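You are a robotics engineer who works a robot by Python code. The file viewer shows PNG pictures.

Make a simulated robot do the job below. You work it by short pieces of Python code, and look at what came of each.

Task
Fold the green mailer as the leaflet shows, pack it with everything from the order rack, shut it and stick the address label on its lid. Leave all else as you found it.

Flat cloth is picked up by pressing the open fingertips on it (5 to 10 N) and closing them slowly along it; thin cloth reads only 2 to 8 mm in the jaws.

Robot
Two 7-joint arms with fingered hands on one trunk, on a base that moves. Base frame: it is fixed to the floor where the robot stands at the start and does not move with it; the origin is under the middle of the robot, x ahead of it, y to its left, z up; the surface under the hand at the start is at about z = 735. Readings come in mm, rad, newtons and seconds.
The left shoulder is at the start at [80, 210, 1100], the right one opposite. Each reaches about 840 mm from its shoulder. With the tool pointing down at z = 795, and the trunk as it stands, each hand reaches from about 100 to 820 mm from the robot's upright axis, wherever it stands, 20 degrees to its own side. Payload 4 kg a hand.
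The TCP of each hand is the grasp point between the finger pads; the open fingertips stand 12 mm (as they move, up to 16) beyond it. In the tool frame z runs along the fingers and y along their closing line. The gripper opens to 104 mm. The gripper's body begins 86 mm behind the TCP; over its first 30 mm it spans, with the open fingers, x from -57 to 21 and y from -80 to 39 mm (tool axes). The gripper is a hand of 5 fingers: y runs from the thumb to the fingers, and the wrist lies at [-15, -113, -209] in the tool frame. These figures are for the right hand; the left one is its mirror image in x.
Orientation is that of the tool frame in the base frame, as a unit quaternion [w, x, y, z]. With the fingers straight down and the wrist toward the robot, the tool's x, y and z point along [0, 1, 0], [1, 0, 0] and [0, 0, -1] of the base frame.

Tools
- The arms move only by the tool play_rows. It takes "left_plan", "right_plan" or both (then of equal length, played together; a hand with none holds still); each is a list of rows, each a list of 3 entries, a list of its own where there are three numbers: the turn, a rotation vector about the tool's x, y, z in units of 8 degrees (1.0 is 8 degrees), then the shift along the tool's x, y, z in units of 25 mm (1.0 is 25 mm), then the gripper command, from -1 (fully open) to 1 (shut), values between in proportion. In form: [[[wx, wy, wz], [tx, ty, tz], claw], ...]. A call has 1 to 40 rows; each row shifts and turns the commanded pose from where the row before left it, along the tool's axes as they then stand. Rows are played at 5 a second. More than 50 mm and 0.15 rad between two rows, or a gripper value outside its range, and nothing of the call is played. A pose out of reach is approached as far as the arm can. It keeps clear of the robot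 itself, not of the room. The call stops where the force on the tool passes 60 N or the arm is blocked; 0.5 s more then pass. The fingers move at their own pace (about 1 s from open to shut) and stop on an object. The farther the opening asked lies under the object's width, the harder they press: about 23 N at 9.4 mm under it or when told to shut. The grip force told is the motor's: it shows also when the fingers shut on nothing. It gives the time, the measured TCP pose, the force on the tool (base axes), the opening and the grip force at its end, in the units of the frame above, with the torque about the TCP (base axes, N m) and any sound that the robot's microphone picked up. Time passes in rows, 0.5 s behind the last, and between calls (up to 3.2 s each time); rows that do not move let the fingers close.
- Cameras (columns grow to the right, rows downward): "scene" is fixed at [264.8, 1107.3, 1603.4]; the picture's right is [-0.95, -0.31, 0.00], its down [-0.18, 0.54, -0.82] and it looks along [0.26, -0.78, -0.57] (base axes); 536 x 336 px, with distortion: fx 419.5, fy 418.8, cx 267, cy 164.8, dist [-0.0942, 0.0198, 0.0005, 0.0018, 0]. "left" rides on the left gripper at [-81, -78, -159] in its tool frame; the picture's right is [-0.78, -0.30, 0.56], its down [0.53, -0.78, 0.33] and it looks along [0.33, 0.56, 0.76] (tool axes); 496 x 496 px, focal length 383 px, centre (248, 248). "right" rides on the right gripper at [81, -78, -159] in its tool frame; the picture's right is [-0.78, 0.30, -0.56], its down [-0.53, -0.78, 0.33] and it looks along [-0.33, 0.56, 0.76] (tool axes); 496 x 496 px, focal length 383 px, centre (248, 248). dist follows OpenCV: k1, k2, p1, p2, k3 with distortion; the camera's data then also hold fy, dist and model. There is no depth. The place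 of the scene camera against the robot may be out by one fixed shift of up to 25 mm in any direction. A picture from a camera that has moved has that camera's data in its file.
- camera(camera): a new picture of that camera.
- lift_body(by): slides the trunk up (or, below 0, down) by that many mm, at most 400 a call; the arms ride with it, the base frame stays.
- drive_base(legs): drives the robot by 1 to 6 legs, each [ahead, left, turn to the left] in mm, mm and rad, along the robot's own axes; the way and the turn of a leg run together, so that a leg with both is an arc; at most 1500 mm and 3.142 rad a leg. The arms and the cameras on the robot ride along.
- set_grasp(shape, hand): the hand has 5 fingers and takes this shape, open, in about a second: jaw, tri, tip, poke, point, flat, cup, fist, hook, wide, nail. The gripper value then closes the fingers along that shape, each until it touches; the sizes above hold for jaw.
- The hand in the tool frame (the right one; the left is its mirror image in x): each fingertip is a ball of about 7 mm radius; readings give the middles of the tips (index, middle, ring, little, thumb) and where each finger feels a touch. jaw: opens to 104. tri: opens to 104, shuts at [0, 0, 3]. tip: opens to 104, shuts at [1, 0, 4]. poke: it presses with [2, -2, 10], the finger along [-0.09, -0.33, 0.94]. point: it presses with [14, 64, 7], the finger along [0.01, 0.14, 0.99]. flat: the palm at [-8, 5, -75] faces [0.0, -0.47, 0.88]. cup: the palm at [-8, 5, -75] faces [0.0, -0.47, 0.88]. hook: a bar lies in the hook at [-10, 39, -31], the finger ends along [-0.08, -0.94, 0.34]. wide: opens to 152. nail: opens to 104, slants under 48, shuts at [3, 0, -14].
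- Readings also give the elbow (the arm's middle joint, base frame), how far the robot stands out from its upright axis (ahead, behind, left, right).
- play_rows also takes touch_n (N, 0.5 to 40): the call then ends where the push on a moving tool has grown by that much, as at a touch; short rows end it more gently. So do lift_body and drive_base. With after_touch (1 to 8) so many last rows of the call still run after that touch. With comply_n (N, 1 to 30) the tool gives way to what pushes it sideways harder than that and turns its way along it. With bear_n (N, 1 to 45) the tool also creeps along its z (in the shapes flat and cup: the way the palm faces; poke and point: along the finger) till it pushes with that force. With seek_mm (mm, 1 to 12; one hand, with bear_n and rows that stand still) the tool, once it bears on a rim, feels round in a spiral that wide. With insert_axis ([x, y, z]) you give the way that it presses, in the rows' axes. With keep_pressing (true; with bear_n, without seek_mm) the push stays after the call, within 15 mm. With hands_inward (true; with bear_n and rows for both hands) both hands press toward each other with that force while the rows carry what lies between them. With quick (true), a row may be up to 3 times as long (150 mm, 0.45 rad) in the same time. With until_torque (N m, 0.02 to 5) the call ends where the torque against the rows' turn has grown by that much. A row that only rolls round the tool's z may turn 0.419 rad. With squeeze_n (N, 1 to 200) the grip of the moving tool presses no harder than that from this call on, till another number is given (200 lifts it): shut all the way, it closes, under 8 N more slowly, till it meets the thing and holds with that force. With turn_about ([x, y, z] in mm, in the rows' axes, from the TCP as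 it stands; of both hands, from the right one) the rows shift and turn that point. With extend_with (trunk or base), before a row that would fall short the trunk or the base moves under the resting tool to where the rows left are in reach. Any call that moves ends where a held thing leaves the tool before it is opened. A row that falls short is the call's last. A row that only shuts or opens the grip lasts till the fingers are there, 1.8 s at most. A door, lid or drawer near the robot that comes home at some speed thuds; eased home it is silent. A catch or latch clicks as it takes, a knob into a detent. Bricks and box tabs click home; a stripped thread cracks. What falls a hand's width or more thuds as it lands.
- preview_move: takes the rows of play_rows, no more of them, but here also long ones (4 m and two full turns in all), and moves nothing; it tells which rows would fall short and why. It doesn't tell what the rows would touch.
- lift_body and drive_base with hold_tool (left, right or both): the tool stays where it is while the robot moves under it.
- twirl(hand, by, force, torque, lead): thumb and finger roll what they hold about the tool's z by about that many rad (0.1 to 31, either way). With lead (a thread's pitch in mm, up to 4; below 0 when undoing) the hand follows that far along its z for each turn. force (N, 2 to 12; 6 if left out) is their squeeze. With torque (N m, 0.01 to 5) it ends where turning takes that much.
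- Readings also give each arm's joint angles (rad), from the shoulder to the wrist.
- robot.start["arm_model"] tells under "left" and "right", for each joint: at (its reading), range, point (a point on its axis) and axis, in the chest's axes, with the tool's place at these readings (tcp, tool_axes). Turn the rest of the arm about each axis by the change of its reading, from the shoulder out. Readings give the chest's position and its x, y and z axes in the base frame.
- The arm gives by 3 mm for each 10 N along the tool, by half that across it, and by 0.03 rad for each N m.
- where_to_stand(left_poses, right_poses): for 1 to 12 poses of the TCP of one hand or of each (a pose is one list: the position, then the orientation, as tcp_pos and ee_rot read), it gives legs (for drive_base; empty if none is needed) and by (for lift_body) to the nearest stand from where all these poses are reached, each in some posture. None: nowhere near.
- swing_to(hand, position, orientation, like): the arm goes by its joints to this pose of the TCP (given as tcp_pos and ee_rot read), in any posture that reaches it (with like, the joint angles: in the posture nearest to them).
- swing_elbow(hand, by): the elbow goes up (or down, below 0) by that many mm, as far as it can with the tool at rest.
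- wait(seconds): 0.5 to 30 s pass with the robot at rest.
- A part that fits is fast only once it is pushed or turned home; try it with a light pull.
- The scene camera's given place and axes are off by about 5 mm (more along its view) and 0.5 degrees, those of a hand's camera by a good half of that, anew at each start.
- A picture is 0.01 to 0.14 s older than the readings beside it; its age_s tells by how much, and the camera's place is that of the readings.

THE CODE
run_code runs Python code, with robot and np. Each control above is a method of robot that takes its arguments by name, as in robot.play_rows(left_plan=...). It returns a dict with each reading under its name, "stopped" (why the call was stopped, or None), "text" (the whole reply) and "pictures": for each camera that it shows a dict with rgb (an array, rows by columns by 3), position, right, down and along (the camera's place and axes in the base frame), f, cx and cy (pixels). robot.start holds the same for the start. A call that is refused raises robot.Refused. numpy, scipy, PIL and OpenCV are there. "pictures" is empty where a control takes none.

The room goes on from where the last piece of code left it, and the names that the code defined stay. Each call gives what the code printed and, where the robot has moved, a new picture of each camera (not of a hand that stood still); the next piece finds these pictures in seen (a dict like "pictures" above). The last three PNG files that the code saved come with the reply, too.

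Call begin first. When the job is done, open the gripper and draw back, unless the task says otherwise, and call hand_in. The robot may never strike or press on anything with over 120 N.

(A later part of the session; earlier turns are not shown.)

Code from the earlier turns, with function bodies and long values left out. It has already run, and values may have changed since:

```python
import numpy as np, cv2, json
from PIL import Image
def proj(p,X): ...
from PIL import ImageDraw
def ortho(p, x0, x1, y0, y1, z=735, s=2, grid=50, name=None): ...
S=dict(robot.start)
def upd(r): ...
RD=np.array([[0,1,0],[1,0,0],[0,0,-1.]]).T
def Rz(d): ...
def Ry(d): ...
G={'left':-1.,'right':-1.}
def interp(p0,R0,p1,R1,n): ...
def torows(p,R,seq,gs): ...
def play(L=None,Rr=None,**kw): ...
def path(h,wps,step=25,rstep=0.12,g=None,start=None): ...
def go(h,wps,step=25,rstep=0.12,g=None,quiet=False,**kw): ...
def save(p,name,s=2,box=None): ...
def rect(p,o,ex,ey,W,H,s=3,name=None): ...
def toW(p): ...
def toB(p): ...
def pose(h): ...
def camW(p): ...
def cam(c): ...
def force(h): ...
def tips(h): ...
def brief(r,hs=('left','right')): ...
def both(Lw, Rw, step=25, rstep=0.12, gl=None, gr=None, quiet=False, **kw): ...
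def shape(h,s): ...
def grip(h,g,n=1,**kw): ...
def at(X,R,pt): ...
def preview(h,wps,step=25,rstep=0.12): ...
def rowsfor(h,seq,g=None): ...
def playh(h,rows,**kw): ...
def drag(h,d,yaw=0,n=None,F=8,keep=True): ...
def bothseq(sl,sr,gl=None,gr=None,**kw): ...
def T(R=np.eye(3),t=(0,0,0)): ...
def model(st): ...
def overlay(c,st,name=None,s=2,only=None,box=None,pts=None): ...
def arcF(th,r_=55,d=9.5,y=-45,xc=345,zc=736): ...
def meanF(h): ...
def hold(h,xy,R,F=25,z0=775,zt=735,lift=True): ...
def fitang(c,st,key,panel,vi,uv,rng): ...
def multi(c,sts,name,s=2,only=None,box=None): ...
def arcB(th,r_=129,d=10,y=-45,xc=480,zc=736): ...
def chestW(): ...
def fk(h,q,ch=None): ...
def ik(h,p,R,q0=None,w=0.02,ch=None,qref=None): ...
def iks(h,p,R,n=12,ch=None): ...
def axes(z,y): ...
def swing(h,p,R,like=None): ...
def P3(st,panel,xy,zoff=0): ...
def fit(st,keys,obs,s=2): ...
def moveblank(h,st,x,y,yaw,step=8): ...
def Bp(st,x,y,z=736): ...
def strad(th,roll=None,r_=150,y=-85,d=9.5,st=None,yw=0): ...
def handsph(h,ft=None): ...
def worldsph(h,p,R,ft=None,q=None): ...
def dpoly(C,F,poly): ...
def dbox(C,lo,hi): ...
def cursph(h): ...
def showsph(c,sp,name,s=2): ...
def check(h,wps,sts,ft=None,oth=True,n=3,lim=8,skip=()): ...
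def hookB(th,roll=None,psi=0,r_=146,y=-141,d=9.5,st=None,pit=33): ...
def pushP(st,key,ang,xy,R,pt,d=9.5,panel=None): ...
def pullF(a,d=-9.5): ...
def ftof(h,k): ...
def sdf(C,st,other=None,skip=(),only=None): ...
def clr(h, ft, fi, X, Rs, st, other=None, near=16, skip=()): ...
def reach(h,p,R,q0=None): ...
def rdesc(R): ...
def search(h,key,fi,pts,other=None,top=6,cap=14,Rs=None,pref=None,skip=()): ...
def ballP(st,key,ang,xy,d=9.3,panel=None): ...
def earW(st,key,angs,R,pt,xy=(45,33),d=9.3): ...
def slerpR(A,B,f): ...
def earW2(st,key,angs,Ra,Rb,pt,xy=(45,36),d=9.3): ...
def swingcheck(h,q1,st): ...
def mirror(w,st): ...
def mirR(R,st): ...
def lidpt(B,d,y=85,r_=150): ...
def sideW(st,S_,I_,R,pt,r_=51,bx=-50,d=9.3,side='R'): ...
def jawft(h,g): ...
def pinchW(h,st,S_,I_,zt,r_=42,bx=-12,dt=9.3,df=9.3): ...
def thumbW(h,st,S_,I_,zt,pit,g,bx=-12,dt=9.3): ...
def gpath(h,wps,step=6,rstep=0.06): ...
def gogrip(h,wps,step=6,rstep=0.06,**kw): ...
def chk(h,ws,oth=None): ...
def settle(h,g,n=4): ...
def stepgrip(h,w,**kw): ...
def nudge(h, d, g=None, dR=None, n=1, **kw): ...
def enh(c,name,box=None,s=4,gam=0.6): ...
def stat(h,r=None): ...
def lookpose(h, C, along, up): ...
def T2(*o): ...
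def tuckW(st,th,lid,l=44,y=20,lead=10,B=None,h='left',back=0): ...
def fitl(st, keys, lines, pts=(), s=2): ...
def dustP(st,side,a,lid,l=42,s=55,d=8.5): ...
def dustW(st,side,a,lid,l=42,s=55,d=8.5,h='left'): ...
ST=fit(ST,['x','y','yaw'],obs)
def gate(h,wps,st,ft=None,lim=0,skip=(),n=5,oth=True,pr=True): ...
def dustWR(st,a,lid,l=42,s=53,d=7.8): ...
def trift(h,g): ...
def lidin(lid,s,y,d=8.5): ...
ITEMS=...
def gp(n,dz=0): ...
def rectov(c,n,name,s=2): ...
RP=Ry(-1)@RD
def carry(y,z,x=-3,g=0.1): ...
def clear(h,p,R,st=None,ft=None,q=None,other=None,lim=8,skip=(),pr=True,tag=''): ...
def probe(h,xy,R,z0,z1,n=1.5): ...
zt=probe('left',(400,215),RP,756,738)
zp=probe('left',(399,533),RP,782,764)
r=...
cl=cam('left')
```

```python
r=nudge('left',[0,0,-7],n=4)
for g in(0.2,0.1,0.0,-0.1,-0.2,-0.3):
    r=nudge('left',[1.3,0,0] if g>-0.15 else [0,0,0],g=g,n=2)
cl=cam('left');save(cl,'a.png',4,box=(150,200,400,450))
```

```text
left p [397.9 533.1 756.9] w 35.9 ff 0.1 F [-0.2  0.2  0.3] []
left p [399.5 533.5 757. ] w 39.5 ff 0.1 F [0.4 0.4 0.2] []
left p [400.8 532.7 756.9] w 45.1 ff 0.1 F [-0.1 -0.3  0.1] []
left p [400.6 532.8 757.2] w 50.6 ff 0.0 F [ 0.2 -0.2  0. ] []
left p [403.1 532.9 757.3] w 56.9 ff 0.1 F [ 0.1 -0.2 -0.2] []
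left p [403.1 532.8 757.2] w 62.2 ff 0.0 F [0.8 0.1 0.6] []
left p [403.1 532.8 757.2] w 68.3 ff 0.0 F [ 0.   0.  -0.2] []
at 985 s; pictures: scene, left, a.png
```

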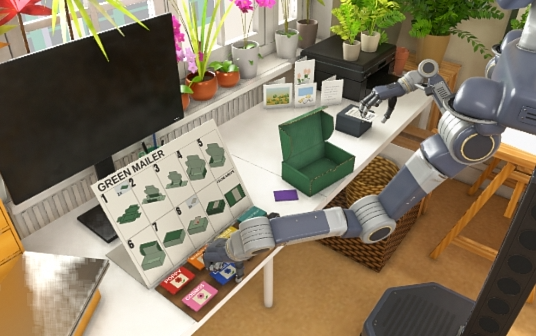

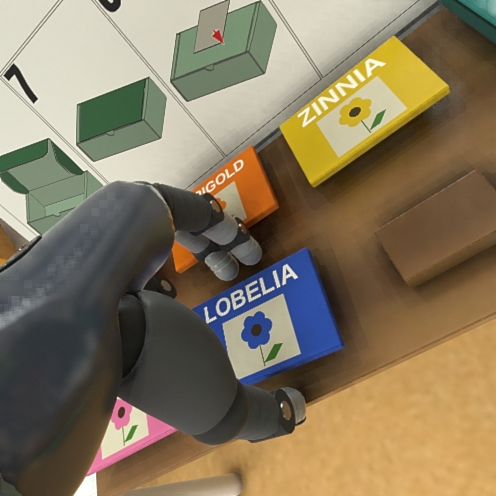

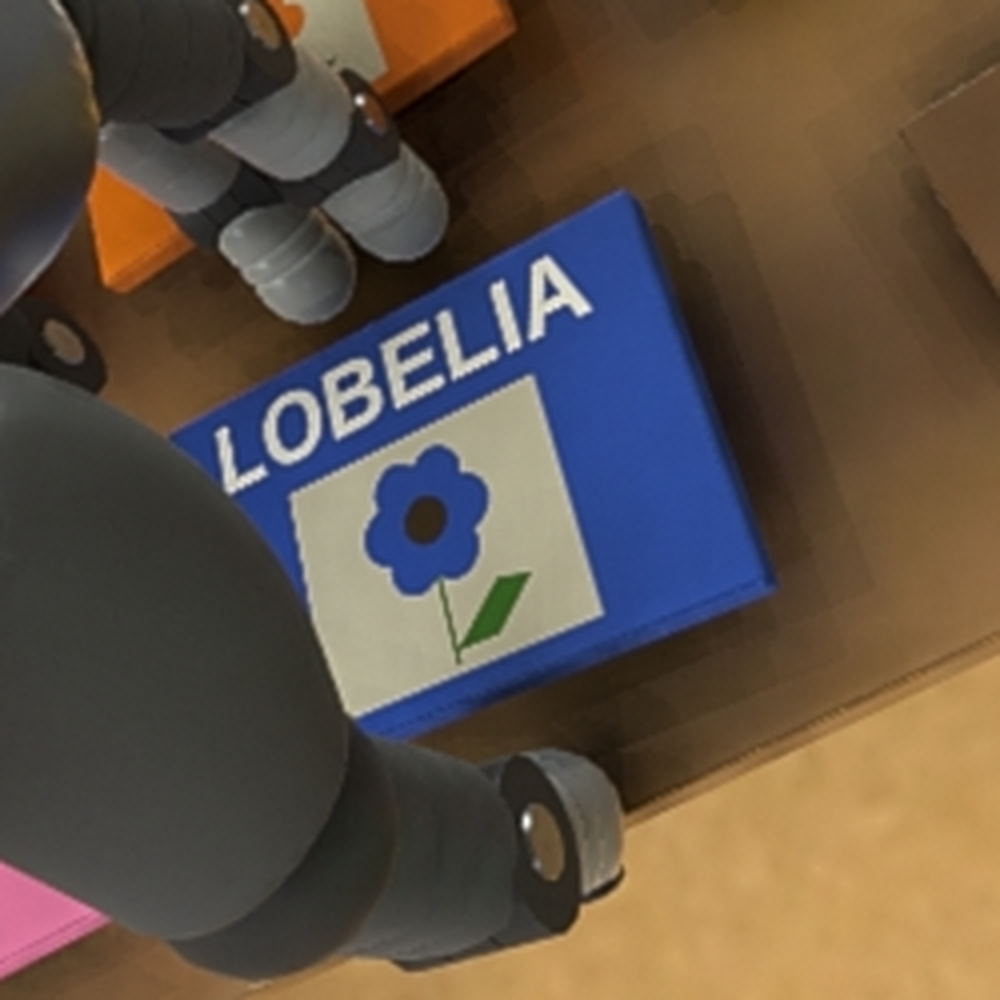

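```python
r=go('left',[gp('lobelia',25),([380,450,840],RP),([350,100,880],RD)],step=22,quiet=True)
Rv=Rz(70)@Ry(-48)@RD
w=[([390,-90,880],Rv)]
if gate('right',w,ST,lim=8):r=go('right',w,step=20,quiet=True)
ims=[]
for shp,g in(('tri',0.04),('tri',-0.45),('nail',-0.1),('nail',0.1)):
    if S['left_shape']!=shp:shape('left',shp)
    grip('left',g,2,squeeze_n=200);upd(robot.wait(seconds=0.8));c=cam('right');print(shp,g,S['left_width'],S['left_fingertips'])
    u,v=proj(c,pose('left')[0]+[0,0,25])[0];a=(255*(c['rgb']/255.)**0.6).astype('u1')
    up=proj(c,pose('left')[0]+[0,0,75])[0]-[u,v];ang=np.degrees(np.arctan2(up[0],-up[1]))
    I=Image.fromarray(a).resize((496*3,496*3),Image.LANCZOS).rotate(ang,center=(u*3,v*3),resample=Image.BICUBIC).crop((int(u*3-270),int(v*3-220),int(u*3+270),int(v*3+220)));ims.append(I)
M=Image.new('RGB',(1080,880))
for i,I in enumerate(ims):M.paste(I,(540*(i%2),440*(i//2)))
M.save('a.png');print(c['position'])
```

```text
gate ok {}
tri 0.04 49.0 [[-8.0, 31.1, 3.7], [8.7, 31.8, 3.9], [24.9, -6.7, -55.6], [36.2, -7.3, -61.8], [-0.6, -33.5, 2.9]]
tri -0.45 72.9 [[-9.1, 44.1, 4.2], [9.1, 44.5, 3.4], [24.9, -6.7, -55.6], [36.2, -7.3, -61.8], [0.2, -44.4, 2.7]]
nail -0.1 57.0 [[0.4, 35.0, -7.6], [9.6, -5.1, -47.9], [25.2, -7.0, -54.7], [36.2, -7.3, -61.8], [0.3, -35.9, -8.2]]
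nail 0.1 47.0 [[-1.4, 30.3, -13.5], [9.6, -5.1, -47.9], [25.2, -7.0, -54.7], [36.2, -7.3, -61.8], [-0.7, -31.4, -15.0]]
[ 256.2 -223.   928.9]
at 1003 s; pictures: scene, right, left, a.png
```

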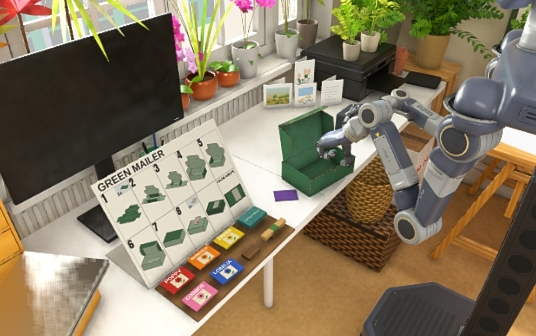

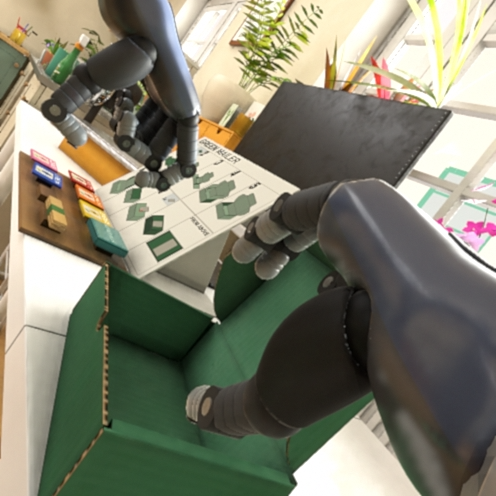

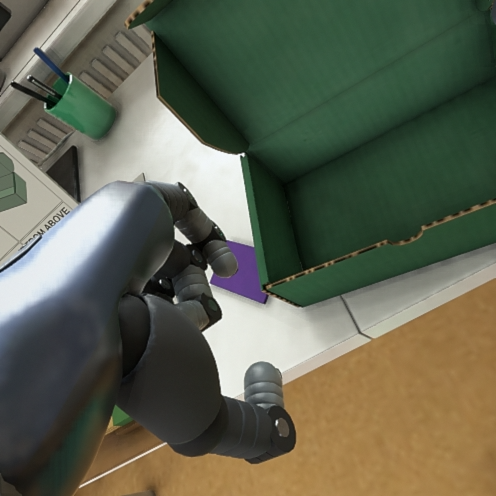

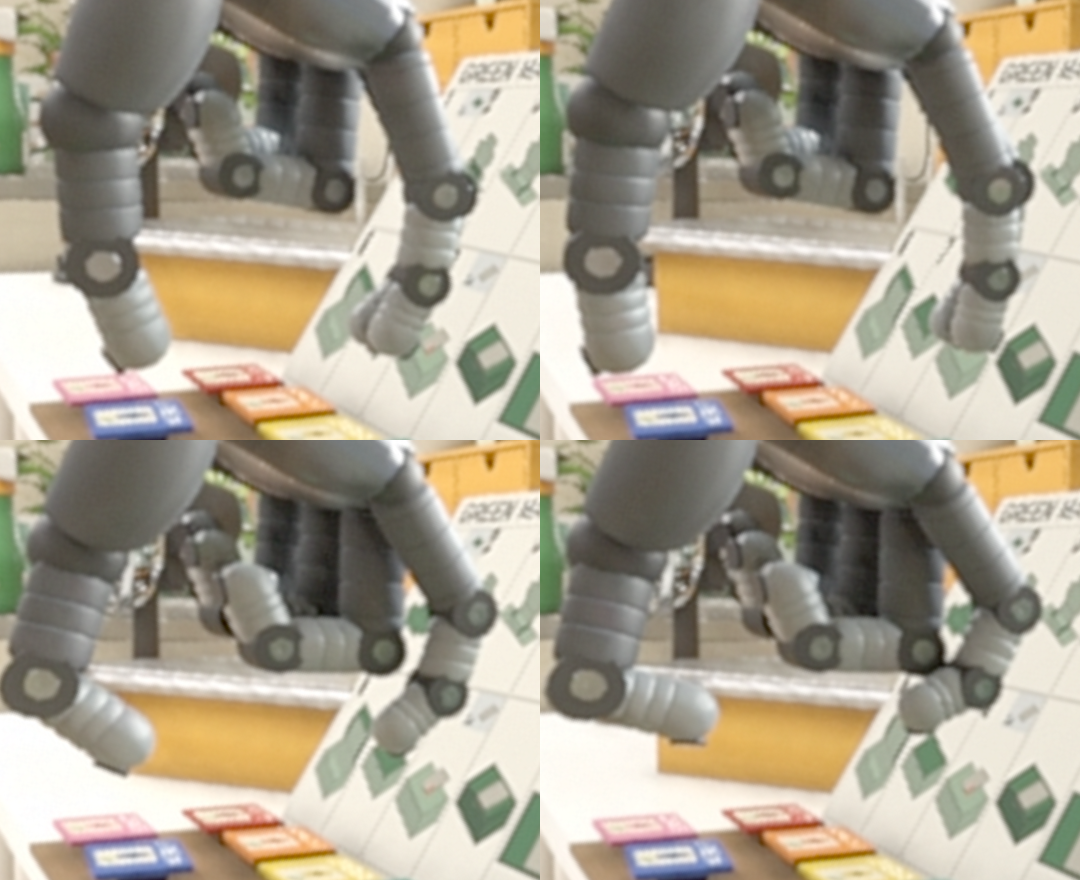

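```python
r=go('right',[([370,-210,900],Rz(45)@Ry(-20)@RD)],step=20,quiet=True)
shape('left','tri');grip('left',-0.6,2)
RQ=Rz(-90)@Ry(-1)@RD
def mar(h,p,R,sh):
    best=None
    for q in([.3,.7,.3,1.5,.3,-1.3,-.6],[0,.6,.1,1.1,.6,-1.6,-1.5],[.5,1.0,.3,.8,.6,-1.6,-1.8]):
        k=ik(h,np.array(p,float)-sh,R,q)
        if k[1]<2 and k[2]<1.5 and(best is None or k[4]>best[4]):best=k
    return '%.2f'%best[4] if best else ' -- '
for dx in(0,60):
  for dy in(0,120,200,280):
    sh=np.array([dx,dy,0.]);o=[mar('left',(ITEMS[n][0],ITEMS[n][1],z),RQ,sh) for n,z in(('poppy',757),('poppy',820),('cosmos',757),('marigold',757),('lobelia',757),('zinnia',757),('tin',762))]
    RBx=Rz(ST['yaw'])@RQ
    print(dx,dy,o,'box',[mar('left',Bp(ST,x,0,z),RBx,sh) for x,z in((-12,752),(-30,830))])
```

```text
0 0 [' -- ', ' -- ', ' -- ', ' -- ', ' -- ', ' -- ', '0.25'] box ['0.73', '0.69']
0 120 [' -- ', ' -- ', ' -- ', ' -- ', '0.39', '0.31', '0.60'] box ['0.53', '0.75']
0 200 [' -- ', ' -- ', '0.36', '0.19', '0.52', '0.57', '0.68'] box ['0.04', '0.57']
0 280 ['0.01', '0.34', '0.49', '0.54', '0.62', '0.66', '0.76'] box [' -- ', ' -- ']
60 0 [' -- ', ' -- ', ' -- ', ' -- ', ' -- ', '0.13', '0.50'] box ['0.78', '0.74']
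60 120 [' -- ', ' -- ', '0.22', '0.33', '0.44', '0.53', '0.65'] box ['0.86', '0.81']
60 200 ['0.18', '0.30', '0.41', '0.50', '0.55', '0.62', '0.73'] box ['0.66', '0.84']
60 280 ['0.48', '0.43', '0.53', '0.60', '0.65', '0.71', '0.80'] box ['0.09', '0.58']
at 1007 s; pictures: scene, right, left
```

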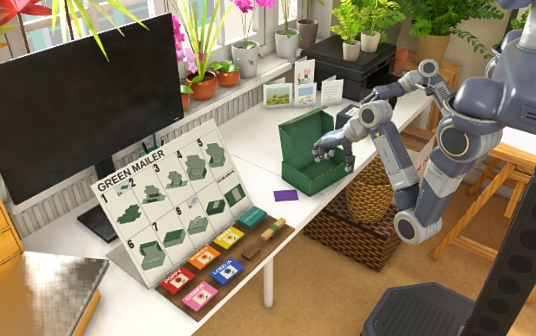

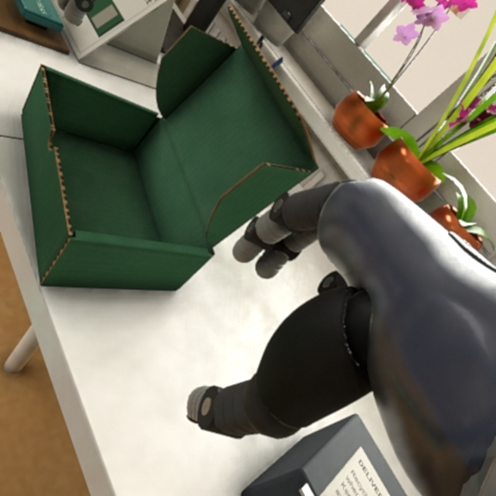

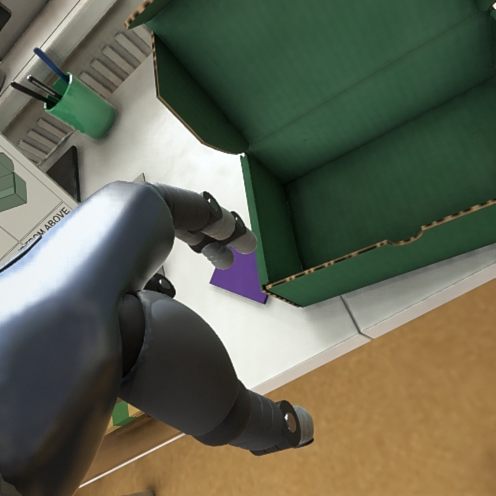

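```python
w=[([280,330,900],Rz(0)@Ry(0)@RD),([220,420,900],Rz(20)@Ry(25)@RD)]
preview('left',w)
if gate('left',w,ST,lim=10):
    r=go('left',w,step=25);c=cam('left');save(c,'a.png');ortho(c,-300,700,-100,1000,z=0,s=0.9,grid=100,name='b.png')
cs=cam('scene');ortho(cs,-400,600,-300,900,z=0,s=0.9,grid=100,name='c.png');print(toW(list(S['robot x, y, heading'][:2])+[0]))
```

```text
every row is in reach
gate ok {}
t=1011.6 stopped=None
 left: p=[219.8 421.1 900.3] z=[-0.39, -0.14, -0.91] y=[0.85, 0.31, -0.42] F=[0.4 0.4 1.1] w=83.6 ff=0.1 elbow=[-32.6 413.7 944.8] j=[1.59, 0.81, -1.0, 1.94, 0.82, -2.02, 0.19]
[-90.6  -5.4   0. ]
at 1012 s; pictures: scene, left, a.png, b.png, c.png
```

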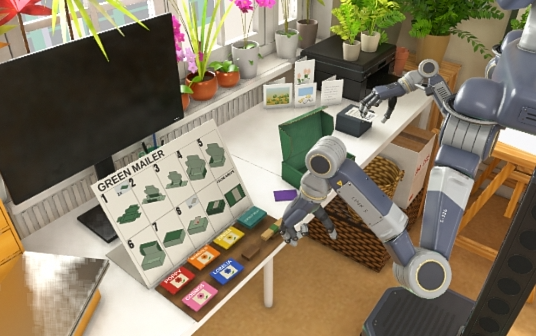

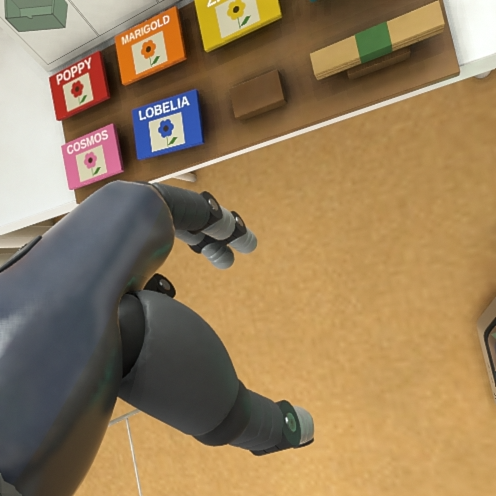

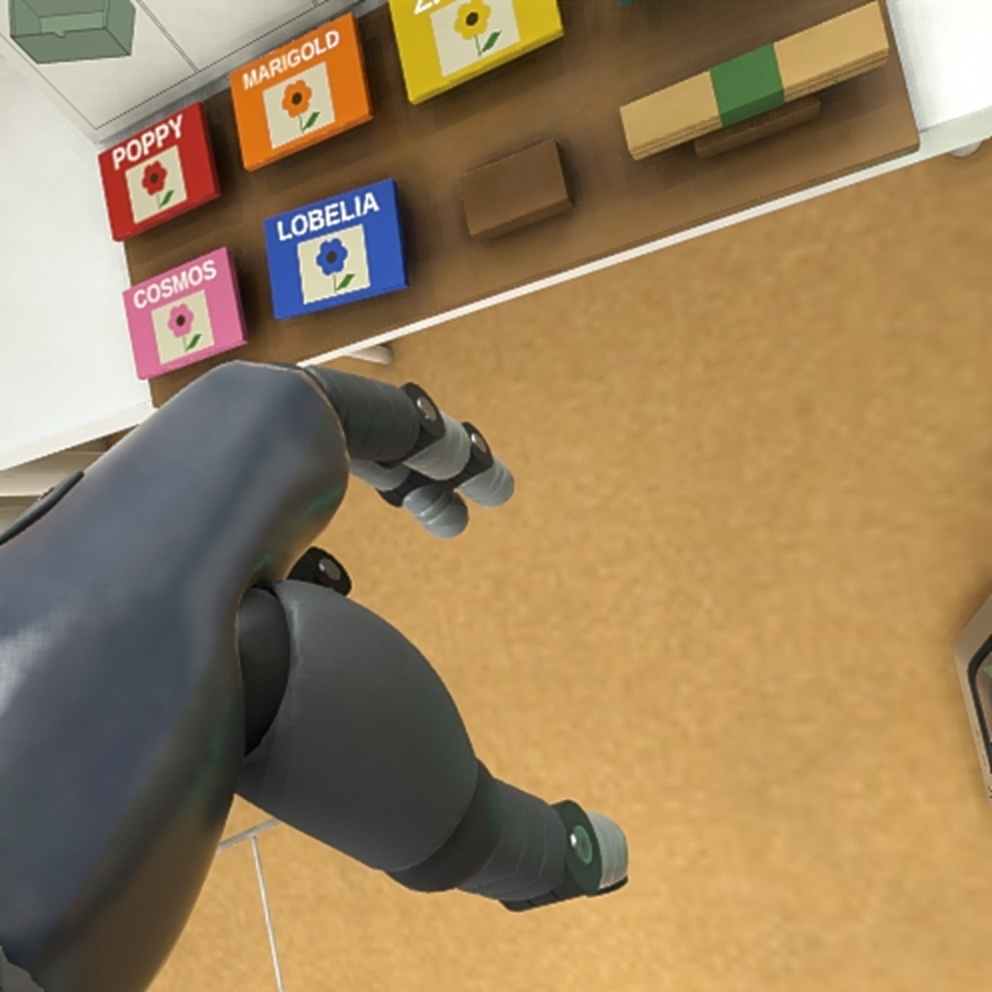

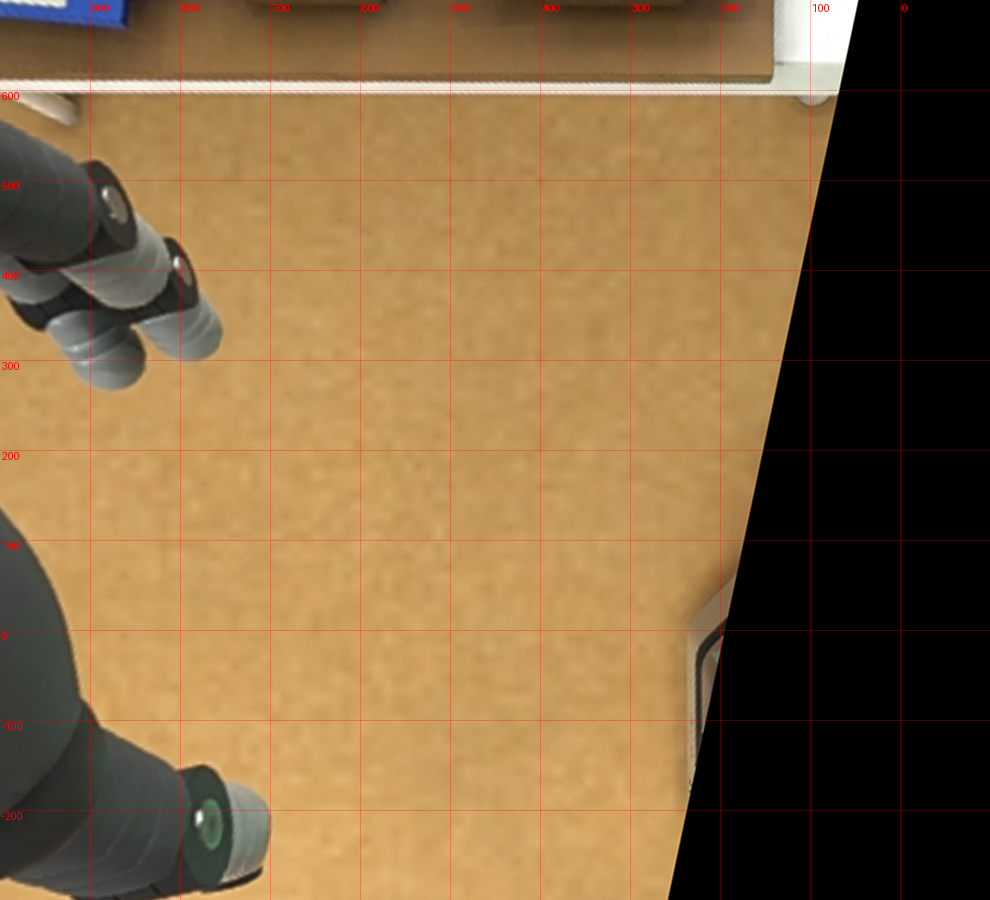

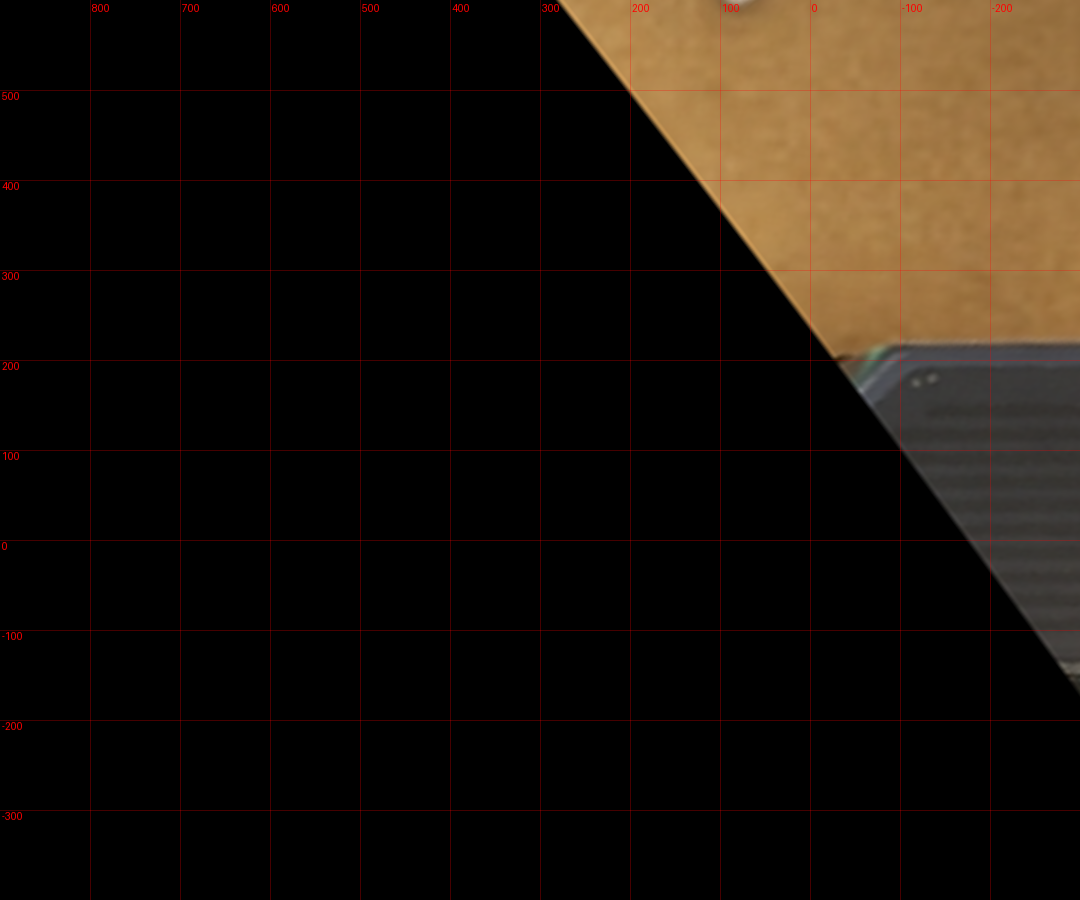

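```python
r=go('left',[([340,420,900],Rz(-35)@Ry(-5)@RD)],step=25,quiet=True)
r=upd(robot.drive_base(legs=[[78,230,0]],hold_tool='both'));brief(r);print(toW(list(S['robot x, y, heading'][:2])+[0]),np.degrees(S['robot x, y, heading'][2]))
w=[([440,400,850],Rz(-70)@RD),([470,345,835],RQ)]
preview('left',w)
if gate('left',w,ST,lim=10):r=go('left',w,step=22)
def rectov(c,ns,name,s=2,box=None):
    I=overlay(c,None,s=s);d=ImageDraw.Draw(I)
    for n in ([ns] if isinstance(ns,str) else ns):
        x,y,z,w_=ITEMS[n];L={'tin':78,'sticks':95}.get(n,74.5);zt={'tin':767,'sticks':765}.get(n,758.7)
        P_=np.array([[x-w_/2,y-L/2,zt],[x+w_/2,y-L/2,zt],[x+w_/2,y+L/2,zt],[x-w_/2,y+L/2,zt]]);uv=(proj(c,P_)+.5)*s;d.line([tuple(a) for a in np.vstack([uv,uv[:1]])],fill=(0,255,0))
    if box:I=I.crop([b*s for b in box])
    I.save(name)
cl=cam('left');rectov(cl,list(ITEMS),'a.png');cr=cam('right');overlay(cr,ST,'b.png')
```

```text
t=1019.9 stopped=None
 left: p=[341.2 418.4 899.4] z=[0.07, -0.05, -1.0] y=[0.81, -0.57, 0.09] F=[ 0.4  0.5 -0.1] w=83.6 ff=0.1 elbow=[ 45.5 510.  871.6] j=[1.64, 0.27, -1.34, 2.34, 0.8, -1.73, -0.43]
 right: p=[ 368.3 -209.7  900.5] z=[0.24, 0.24, -0.94] y=[0.67, 0.66, 0.34] F=[-0.  -0.9  0. ] w=70.8 ff=0.0 elbow=[ 118.  -124.1  900.9] j=[1.21, 0.59, -0.16, 1.48, 1.23, -2.02, -1.26]
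[-11.2 228.9   0. ] -19.881635491039564
every row is in reach
gate ok {}
t=1022.9 stopped=None
 left: p=[469.1 346.5 833.6] z=[-0.0, -0.02, -1.0] y=[0.0, -1.0, 0.02] F=[ 0.2  0.1 -1.2] w=83.6 ff=0.0 elbow=[225.2 594.4 960.1] j=[0.72, 0.86, -1.11, 1.41, 1.38, -1.51, -1.1]
at 1023 s; pictures: scene, left, a.png, b.png
```

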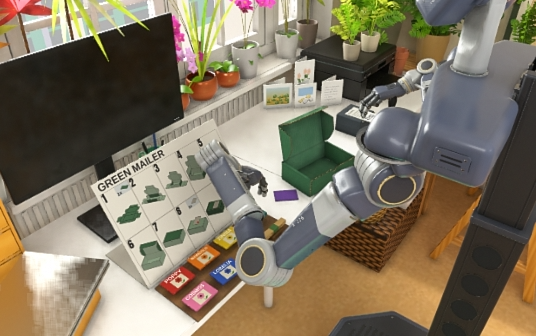

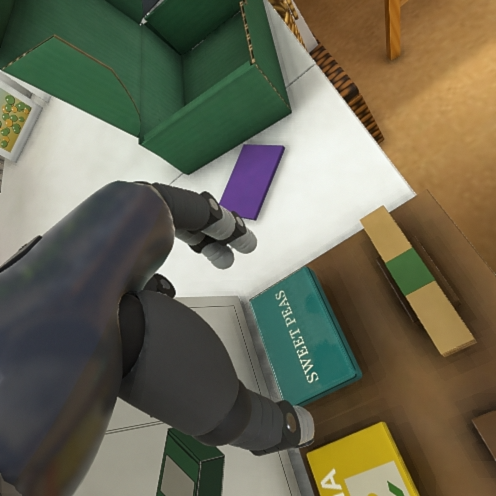

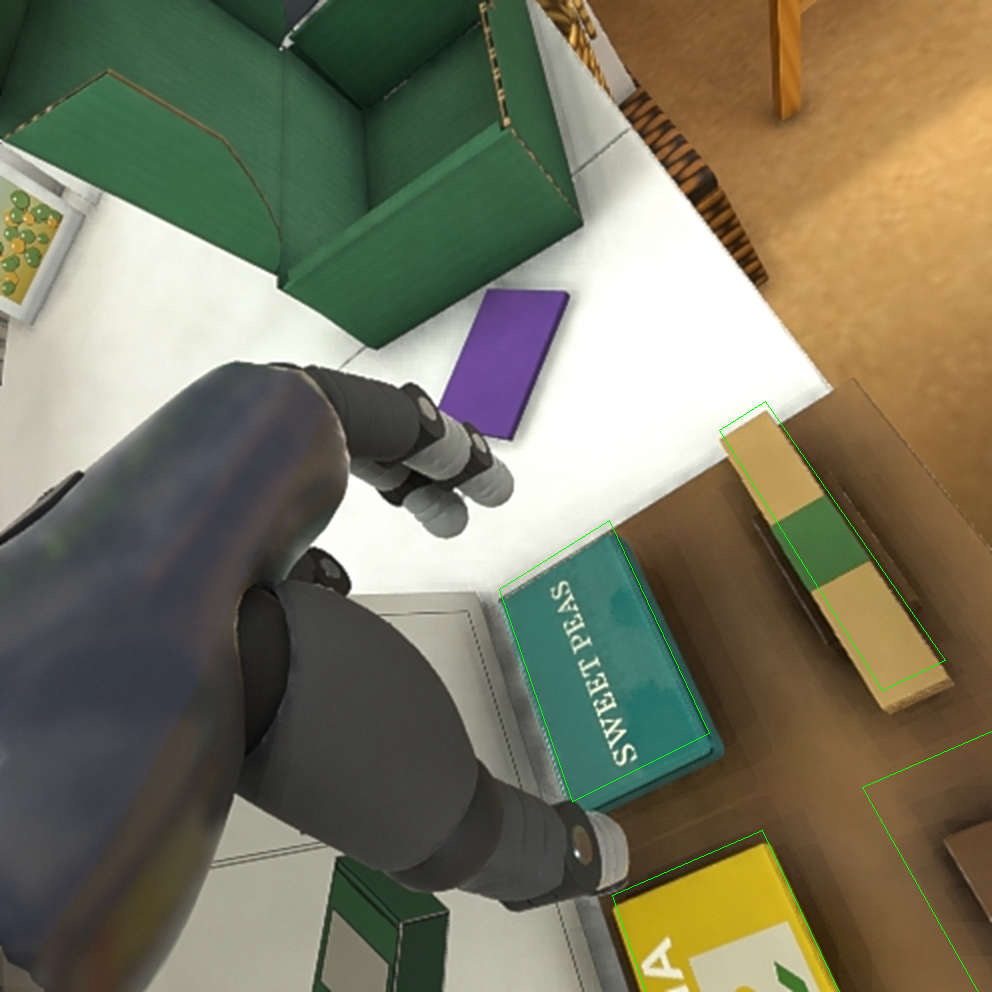

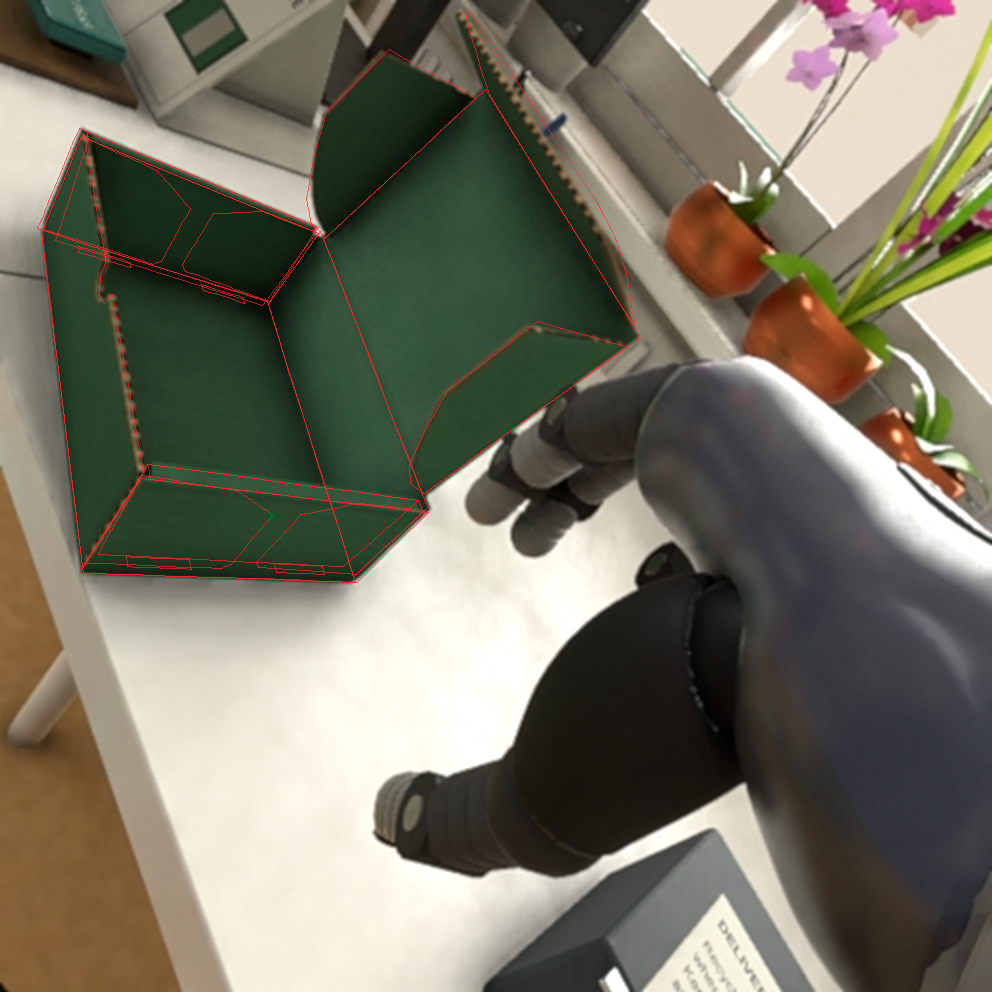

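```python
for n in ITEMS:
    x,y,z,w_=ITEMS[n];ITEMS[n]=(x+2,y+1.4,z,w_)
RQ=Rz(-90)@Ry(-0.7)@RD
def gq(n,dz=0,dy=0,R=None): x,y,z,w_=ITEMS[n];return at([x,y+dy,z+dz],RQ if R is None else R,[0,0,3.3])
def watch(h,n=3,dt=1.0):
    for i in range(n):
        r=upd(robot.wait(seconds=dt));print('  w',S[h+'_width'],'ff',S[h+'_finger_force'],r.get(h+'_touch'),r['stopped'])
    return r
grip('left',-0.66,2)
clear('left',*gq('tin',-1),ST,trift('left',-.66),None,None,15,skip=('rack',))
r=go('left',[gq('tin',24)],step=15,quiet=True);cl=cam('left');rectov(cl,list(ITEMS),'a.png')
r=go('left',[gq('tin',-1)],step=4,touch_n=3,quiet=True);stat('left',r)
if not r['stopped']:
    r=grip('left',-0.2,3,squeeze_n=7);r=grip('left',-0.2,2);stat('left',r);print(S['left_touch'],np.round(tips('left')[[0,1,4]],1))
    r=nudge('left',[0,0,6],n=2);watch('left')
cl=cam('left');rectov(cl,list(ITEMS),'b.png')
```

```text
clear
left p [479.1 332.7 760.4] w 86.6 ff 0.1 F [-0.5  0.2  0.4] []
left p [479.1 332.7 760.4] w 78.8 ff 7.1 F [-0.3  0.4  0.3] []
[[-8.8, 40.1, 4.3], [8.8, 39.9, 3.7], None, None, [0.1, -39.6, 3.6]] [[469.7 286.4 757.4]
 [488.3 285.8 757.3]
 [479.5 377.4 756.9]]
left p [479.3 333.5 767.5] w 78.4 ff 7.0 F [-0.  -0.2 -0.3] []
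  w 78.4 ff 6.9 [[-8.6, 40.4, 4.1], [9.0, 40.3, 4.4], None, None, [-1.1, -40.3, 3.0]] None
  w 76.7 ff 6.6 [[-8.4, 40.0, 4.1], [9.5, 40.2, 3.2], None, None, [0.0, -40.4, 3.0]] None
  w 78.6 ff 6.6 [[-9.6, 39.0, 3.6], [8.9, 40.0, 3.8], None, None, [-0.3, -40.3, 3.0]] None
at 1033 s; pictures: scene, left, a.png, b.png
```

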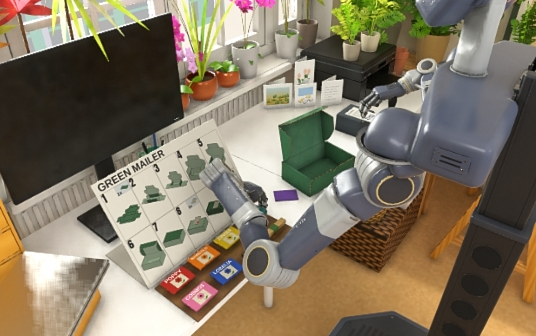

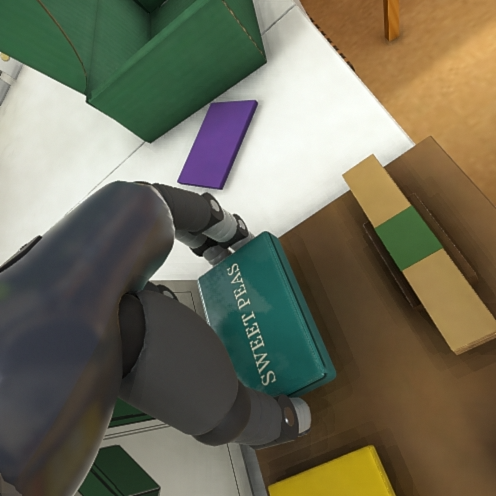

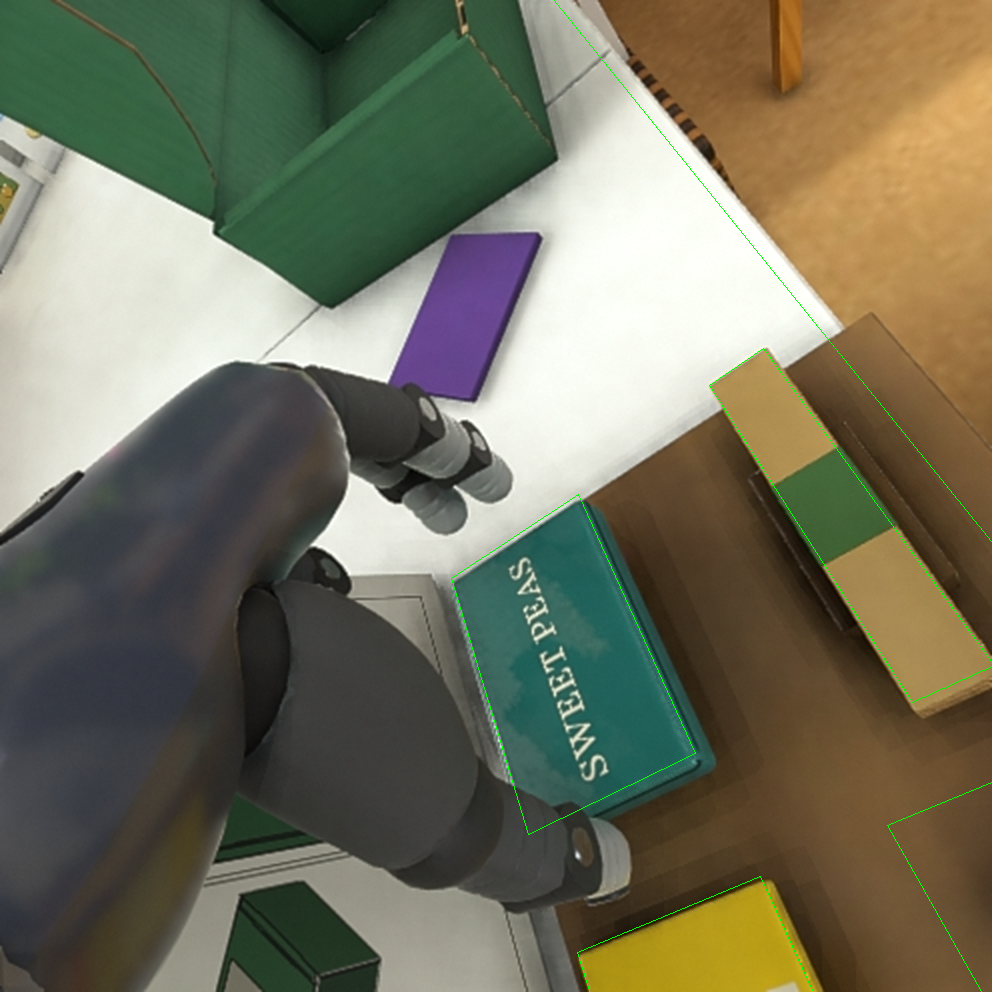

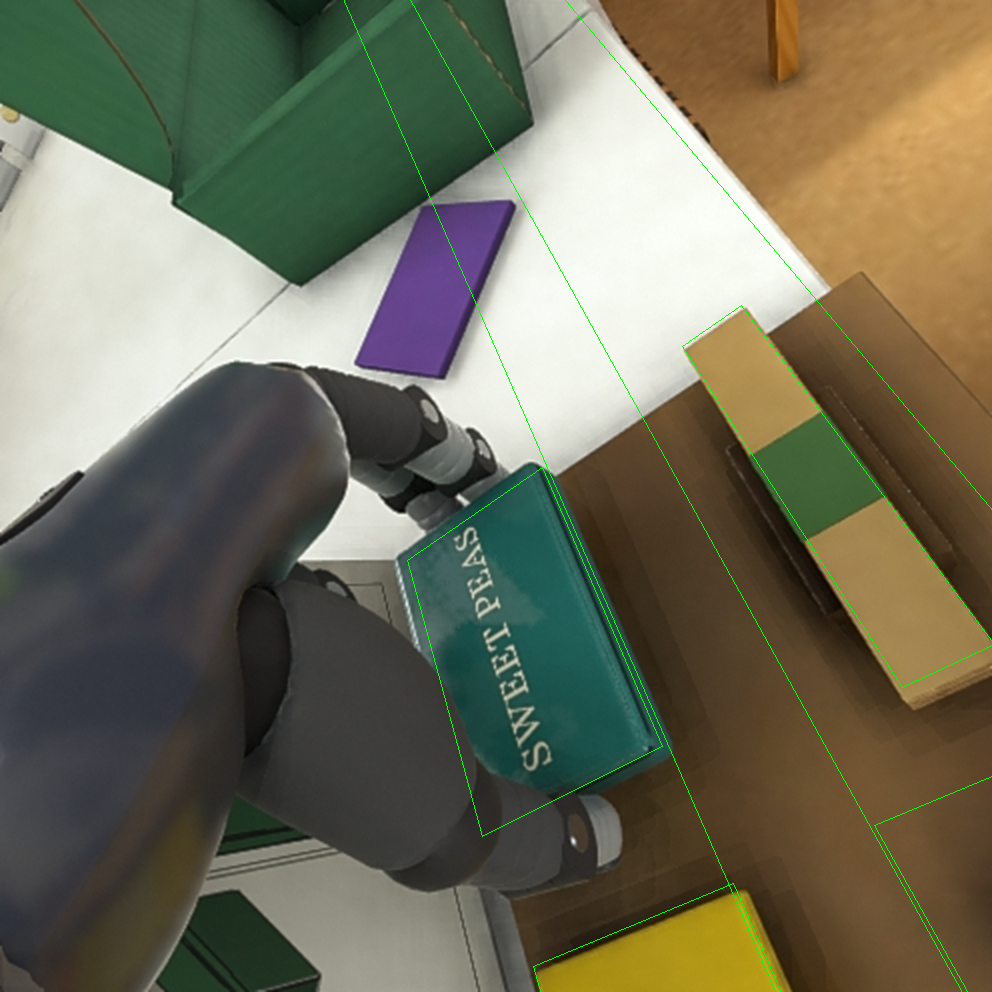

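```python
def carry(z,x=-14,y=0,g=-0.62,step=14,R0=None):
    p,R=pose('left');RB_=Rz(ST['yaw'])@(RQ if R0 is None else R0)
    w=[(np.array([p[0],p[1],800.]),R),(np.array([np.clip(p[0],415,455),p[1]-30,806]),R)]
    if p[1]>330:w.append((np.array([435,290,812]),R))
    w+=[(Bp(ST,-48,170,824),RB_),(Bp(ST,-45,y,824),RB_),(Bp(ST,x,y,818),RB_)]
    if not gate('left',w+[(Bp(ST,x,y,z+6),RB_)],ST,ft=trift('left',g),lim=1,skip=('base','rack','table'),pr=True,n=3) :return None
    r=go('left',w[:1],step=7,quiet=True)
    if not r['stopped']:r=go('left',w[1:],step=step,quiet=True)
    if r['stopped']:stat('left',r);return None
    r=go('left',[(Bp(ST,x,y,z+10),RB_)],step=8,touch_n=3,quiet=True)
    if not r['stopped']:r=go('left',[(Bp(ST,x,y,z),RB_)],step=3,touch_n=2,quiet=True)
    stat('left',r);print(S['left_touch']);return r
r=carry(750.5)
cl=cam('left');overlay(cl,ST,'a.png',1.5);cr=cam('right');overlay(cr,ST,'b.png',1.5)
```

```text
gate ok {'6:DL/wrist': 7}
left p [435.9   6.1 751. ] w 77.3 ff 6.6 F [ 0.1 -0.4 -1.2] []
[[-8.6, 40.2, 4.1], [8.6, 40.2, 3.1], None, None, [-1.3, -40.3, 3.1]]
at 1045 s; pictures: scene, left, a.png, b.png
```

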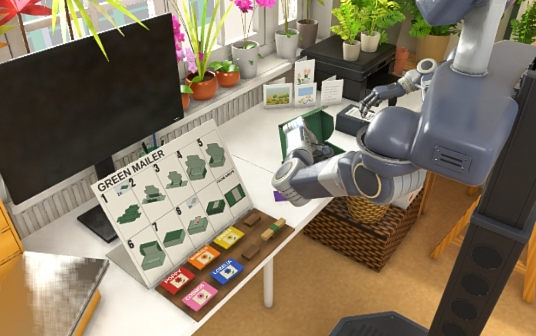

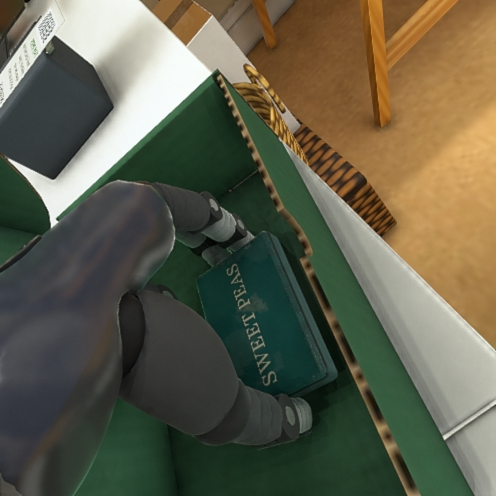

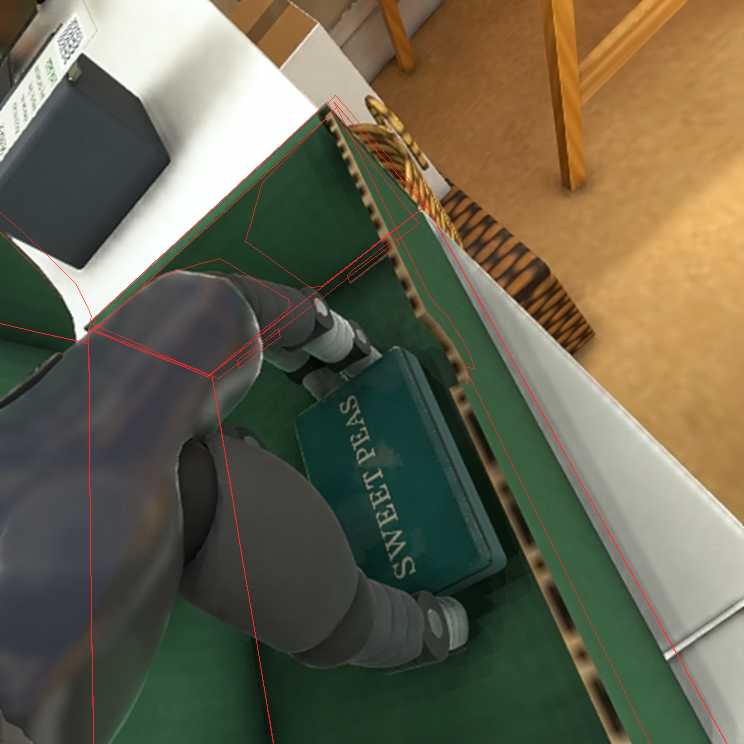

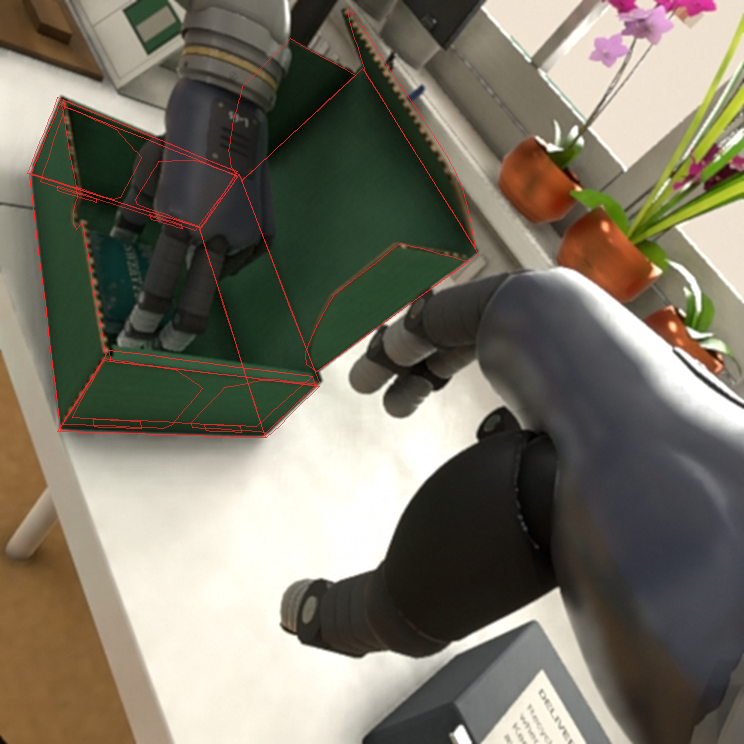

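```python
ST.update(x=452,y=6)
def leave(g=-0.72):
    grip('left',g,2);p,R=pose('left');loc=Rz(-ST['yaw'])@(p-[ST['x'],ST['y'],0])
    r=go('left',[(p+[0,0,14],R)],step=5,quiet=True)
    w=[(Bp(ST,loc[0]-5,loc[1],818),R),(Bp(ST,-45,loc[1],826),R)]
    r=go('left',w,step=14,quiet=True);c=cam('left');c2=cam('right')
    r=go('left',[(Bp(ST,-48,170,826),R),([430,290,820],RQ)],step=22,quiet=True);return c,c2
r=go('left',[(Bp(ST,-11,0,750.3),Rz(ST['yaw'])@RQ)],step=2,touch_n=2,quiet=True)
c,c2=leave();overlay(c,ST,'b.png',1.5)
grip('left',-0.6,2)
w=[([405,560,815],RQ),gq('cosmos',24,1.5)]
if gate('left',w,ST,lim=3,skip=('rack',)):r=go('left',w,step=22)
cl=cam('left');rectov(cl,['cosmos','poppy','lobelia','marigold'],'a.png')
```

```text
gate ok {}
t=1058.5 stopped=None
 left: p=[399.6 633.5 783.2] z=[0.0, -0.0, -1.0] y=[0.0, -1.0, 0.0] F=[-0.7 -0.8  0. ] w=84.7 ff=0.1 elbow=[125.1 661.5 972.8] j=[1.26, 0.92, -1.11, 1.08, 1.42, -1.79, -1.83]
at 1059 s; pictures: scene, left, b.png, a.png
```

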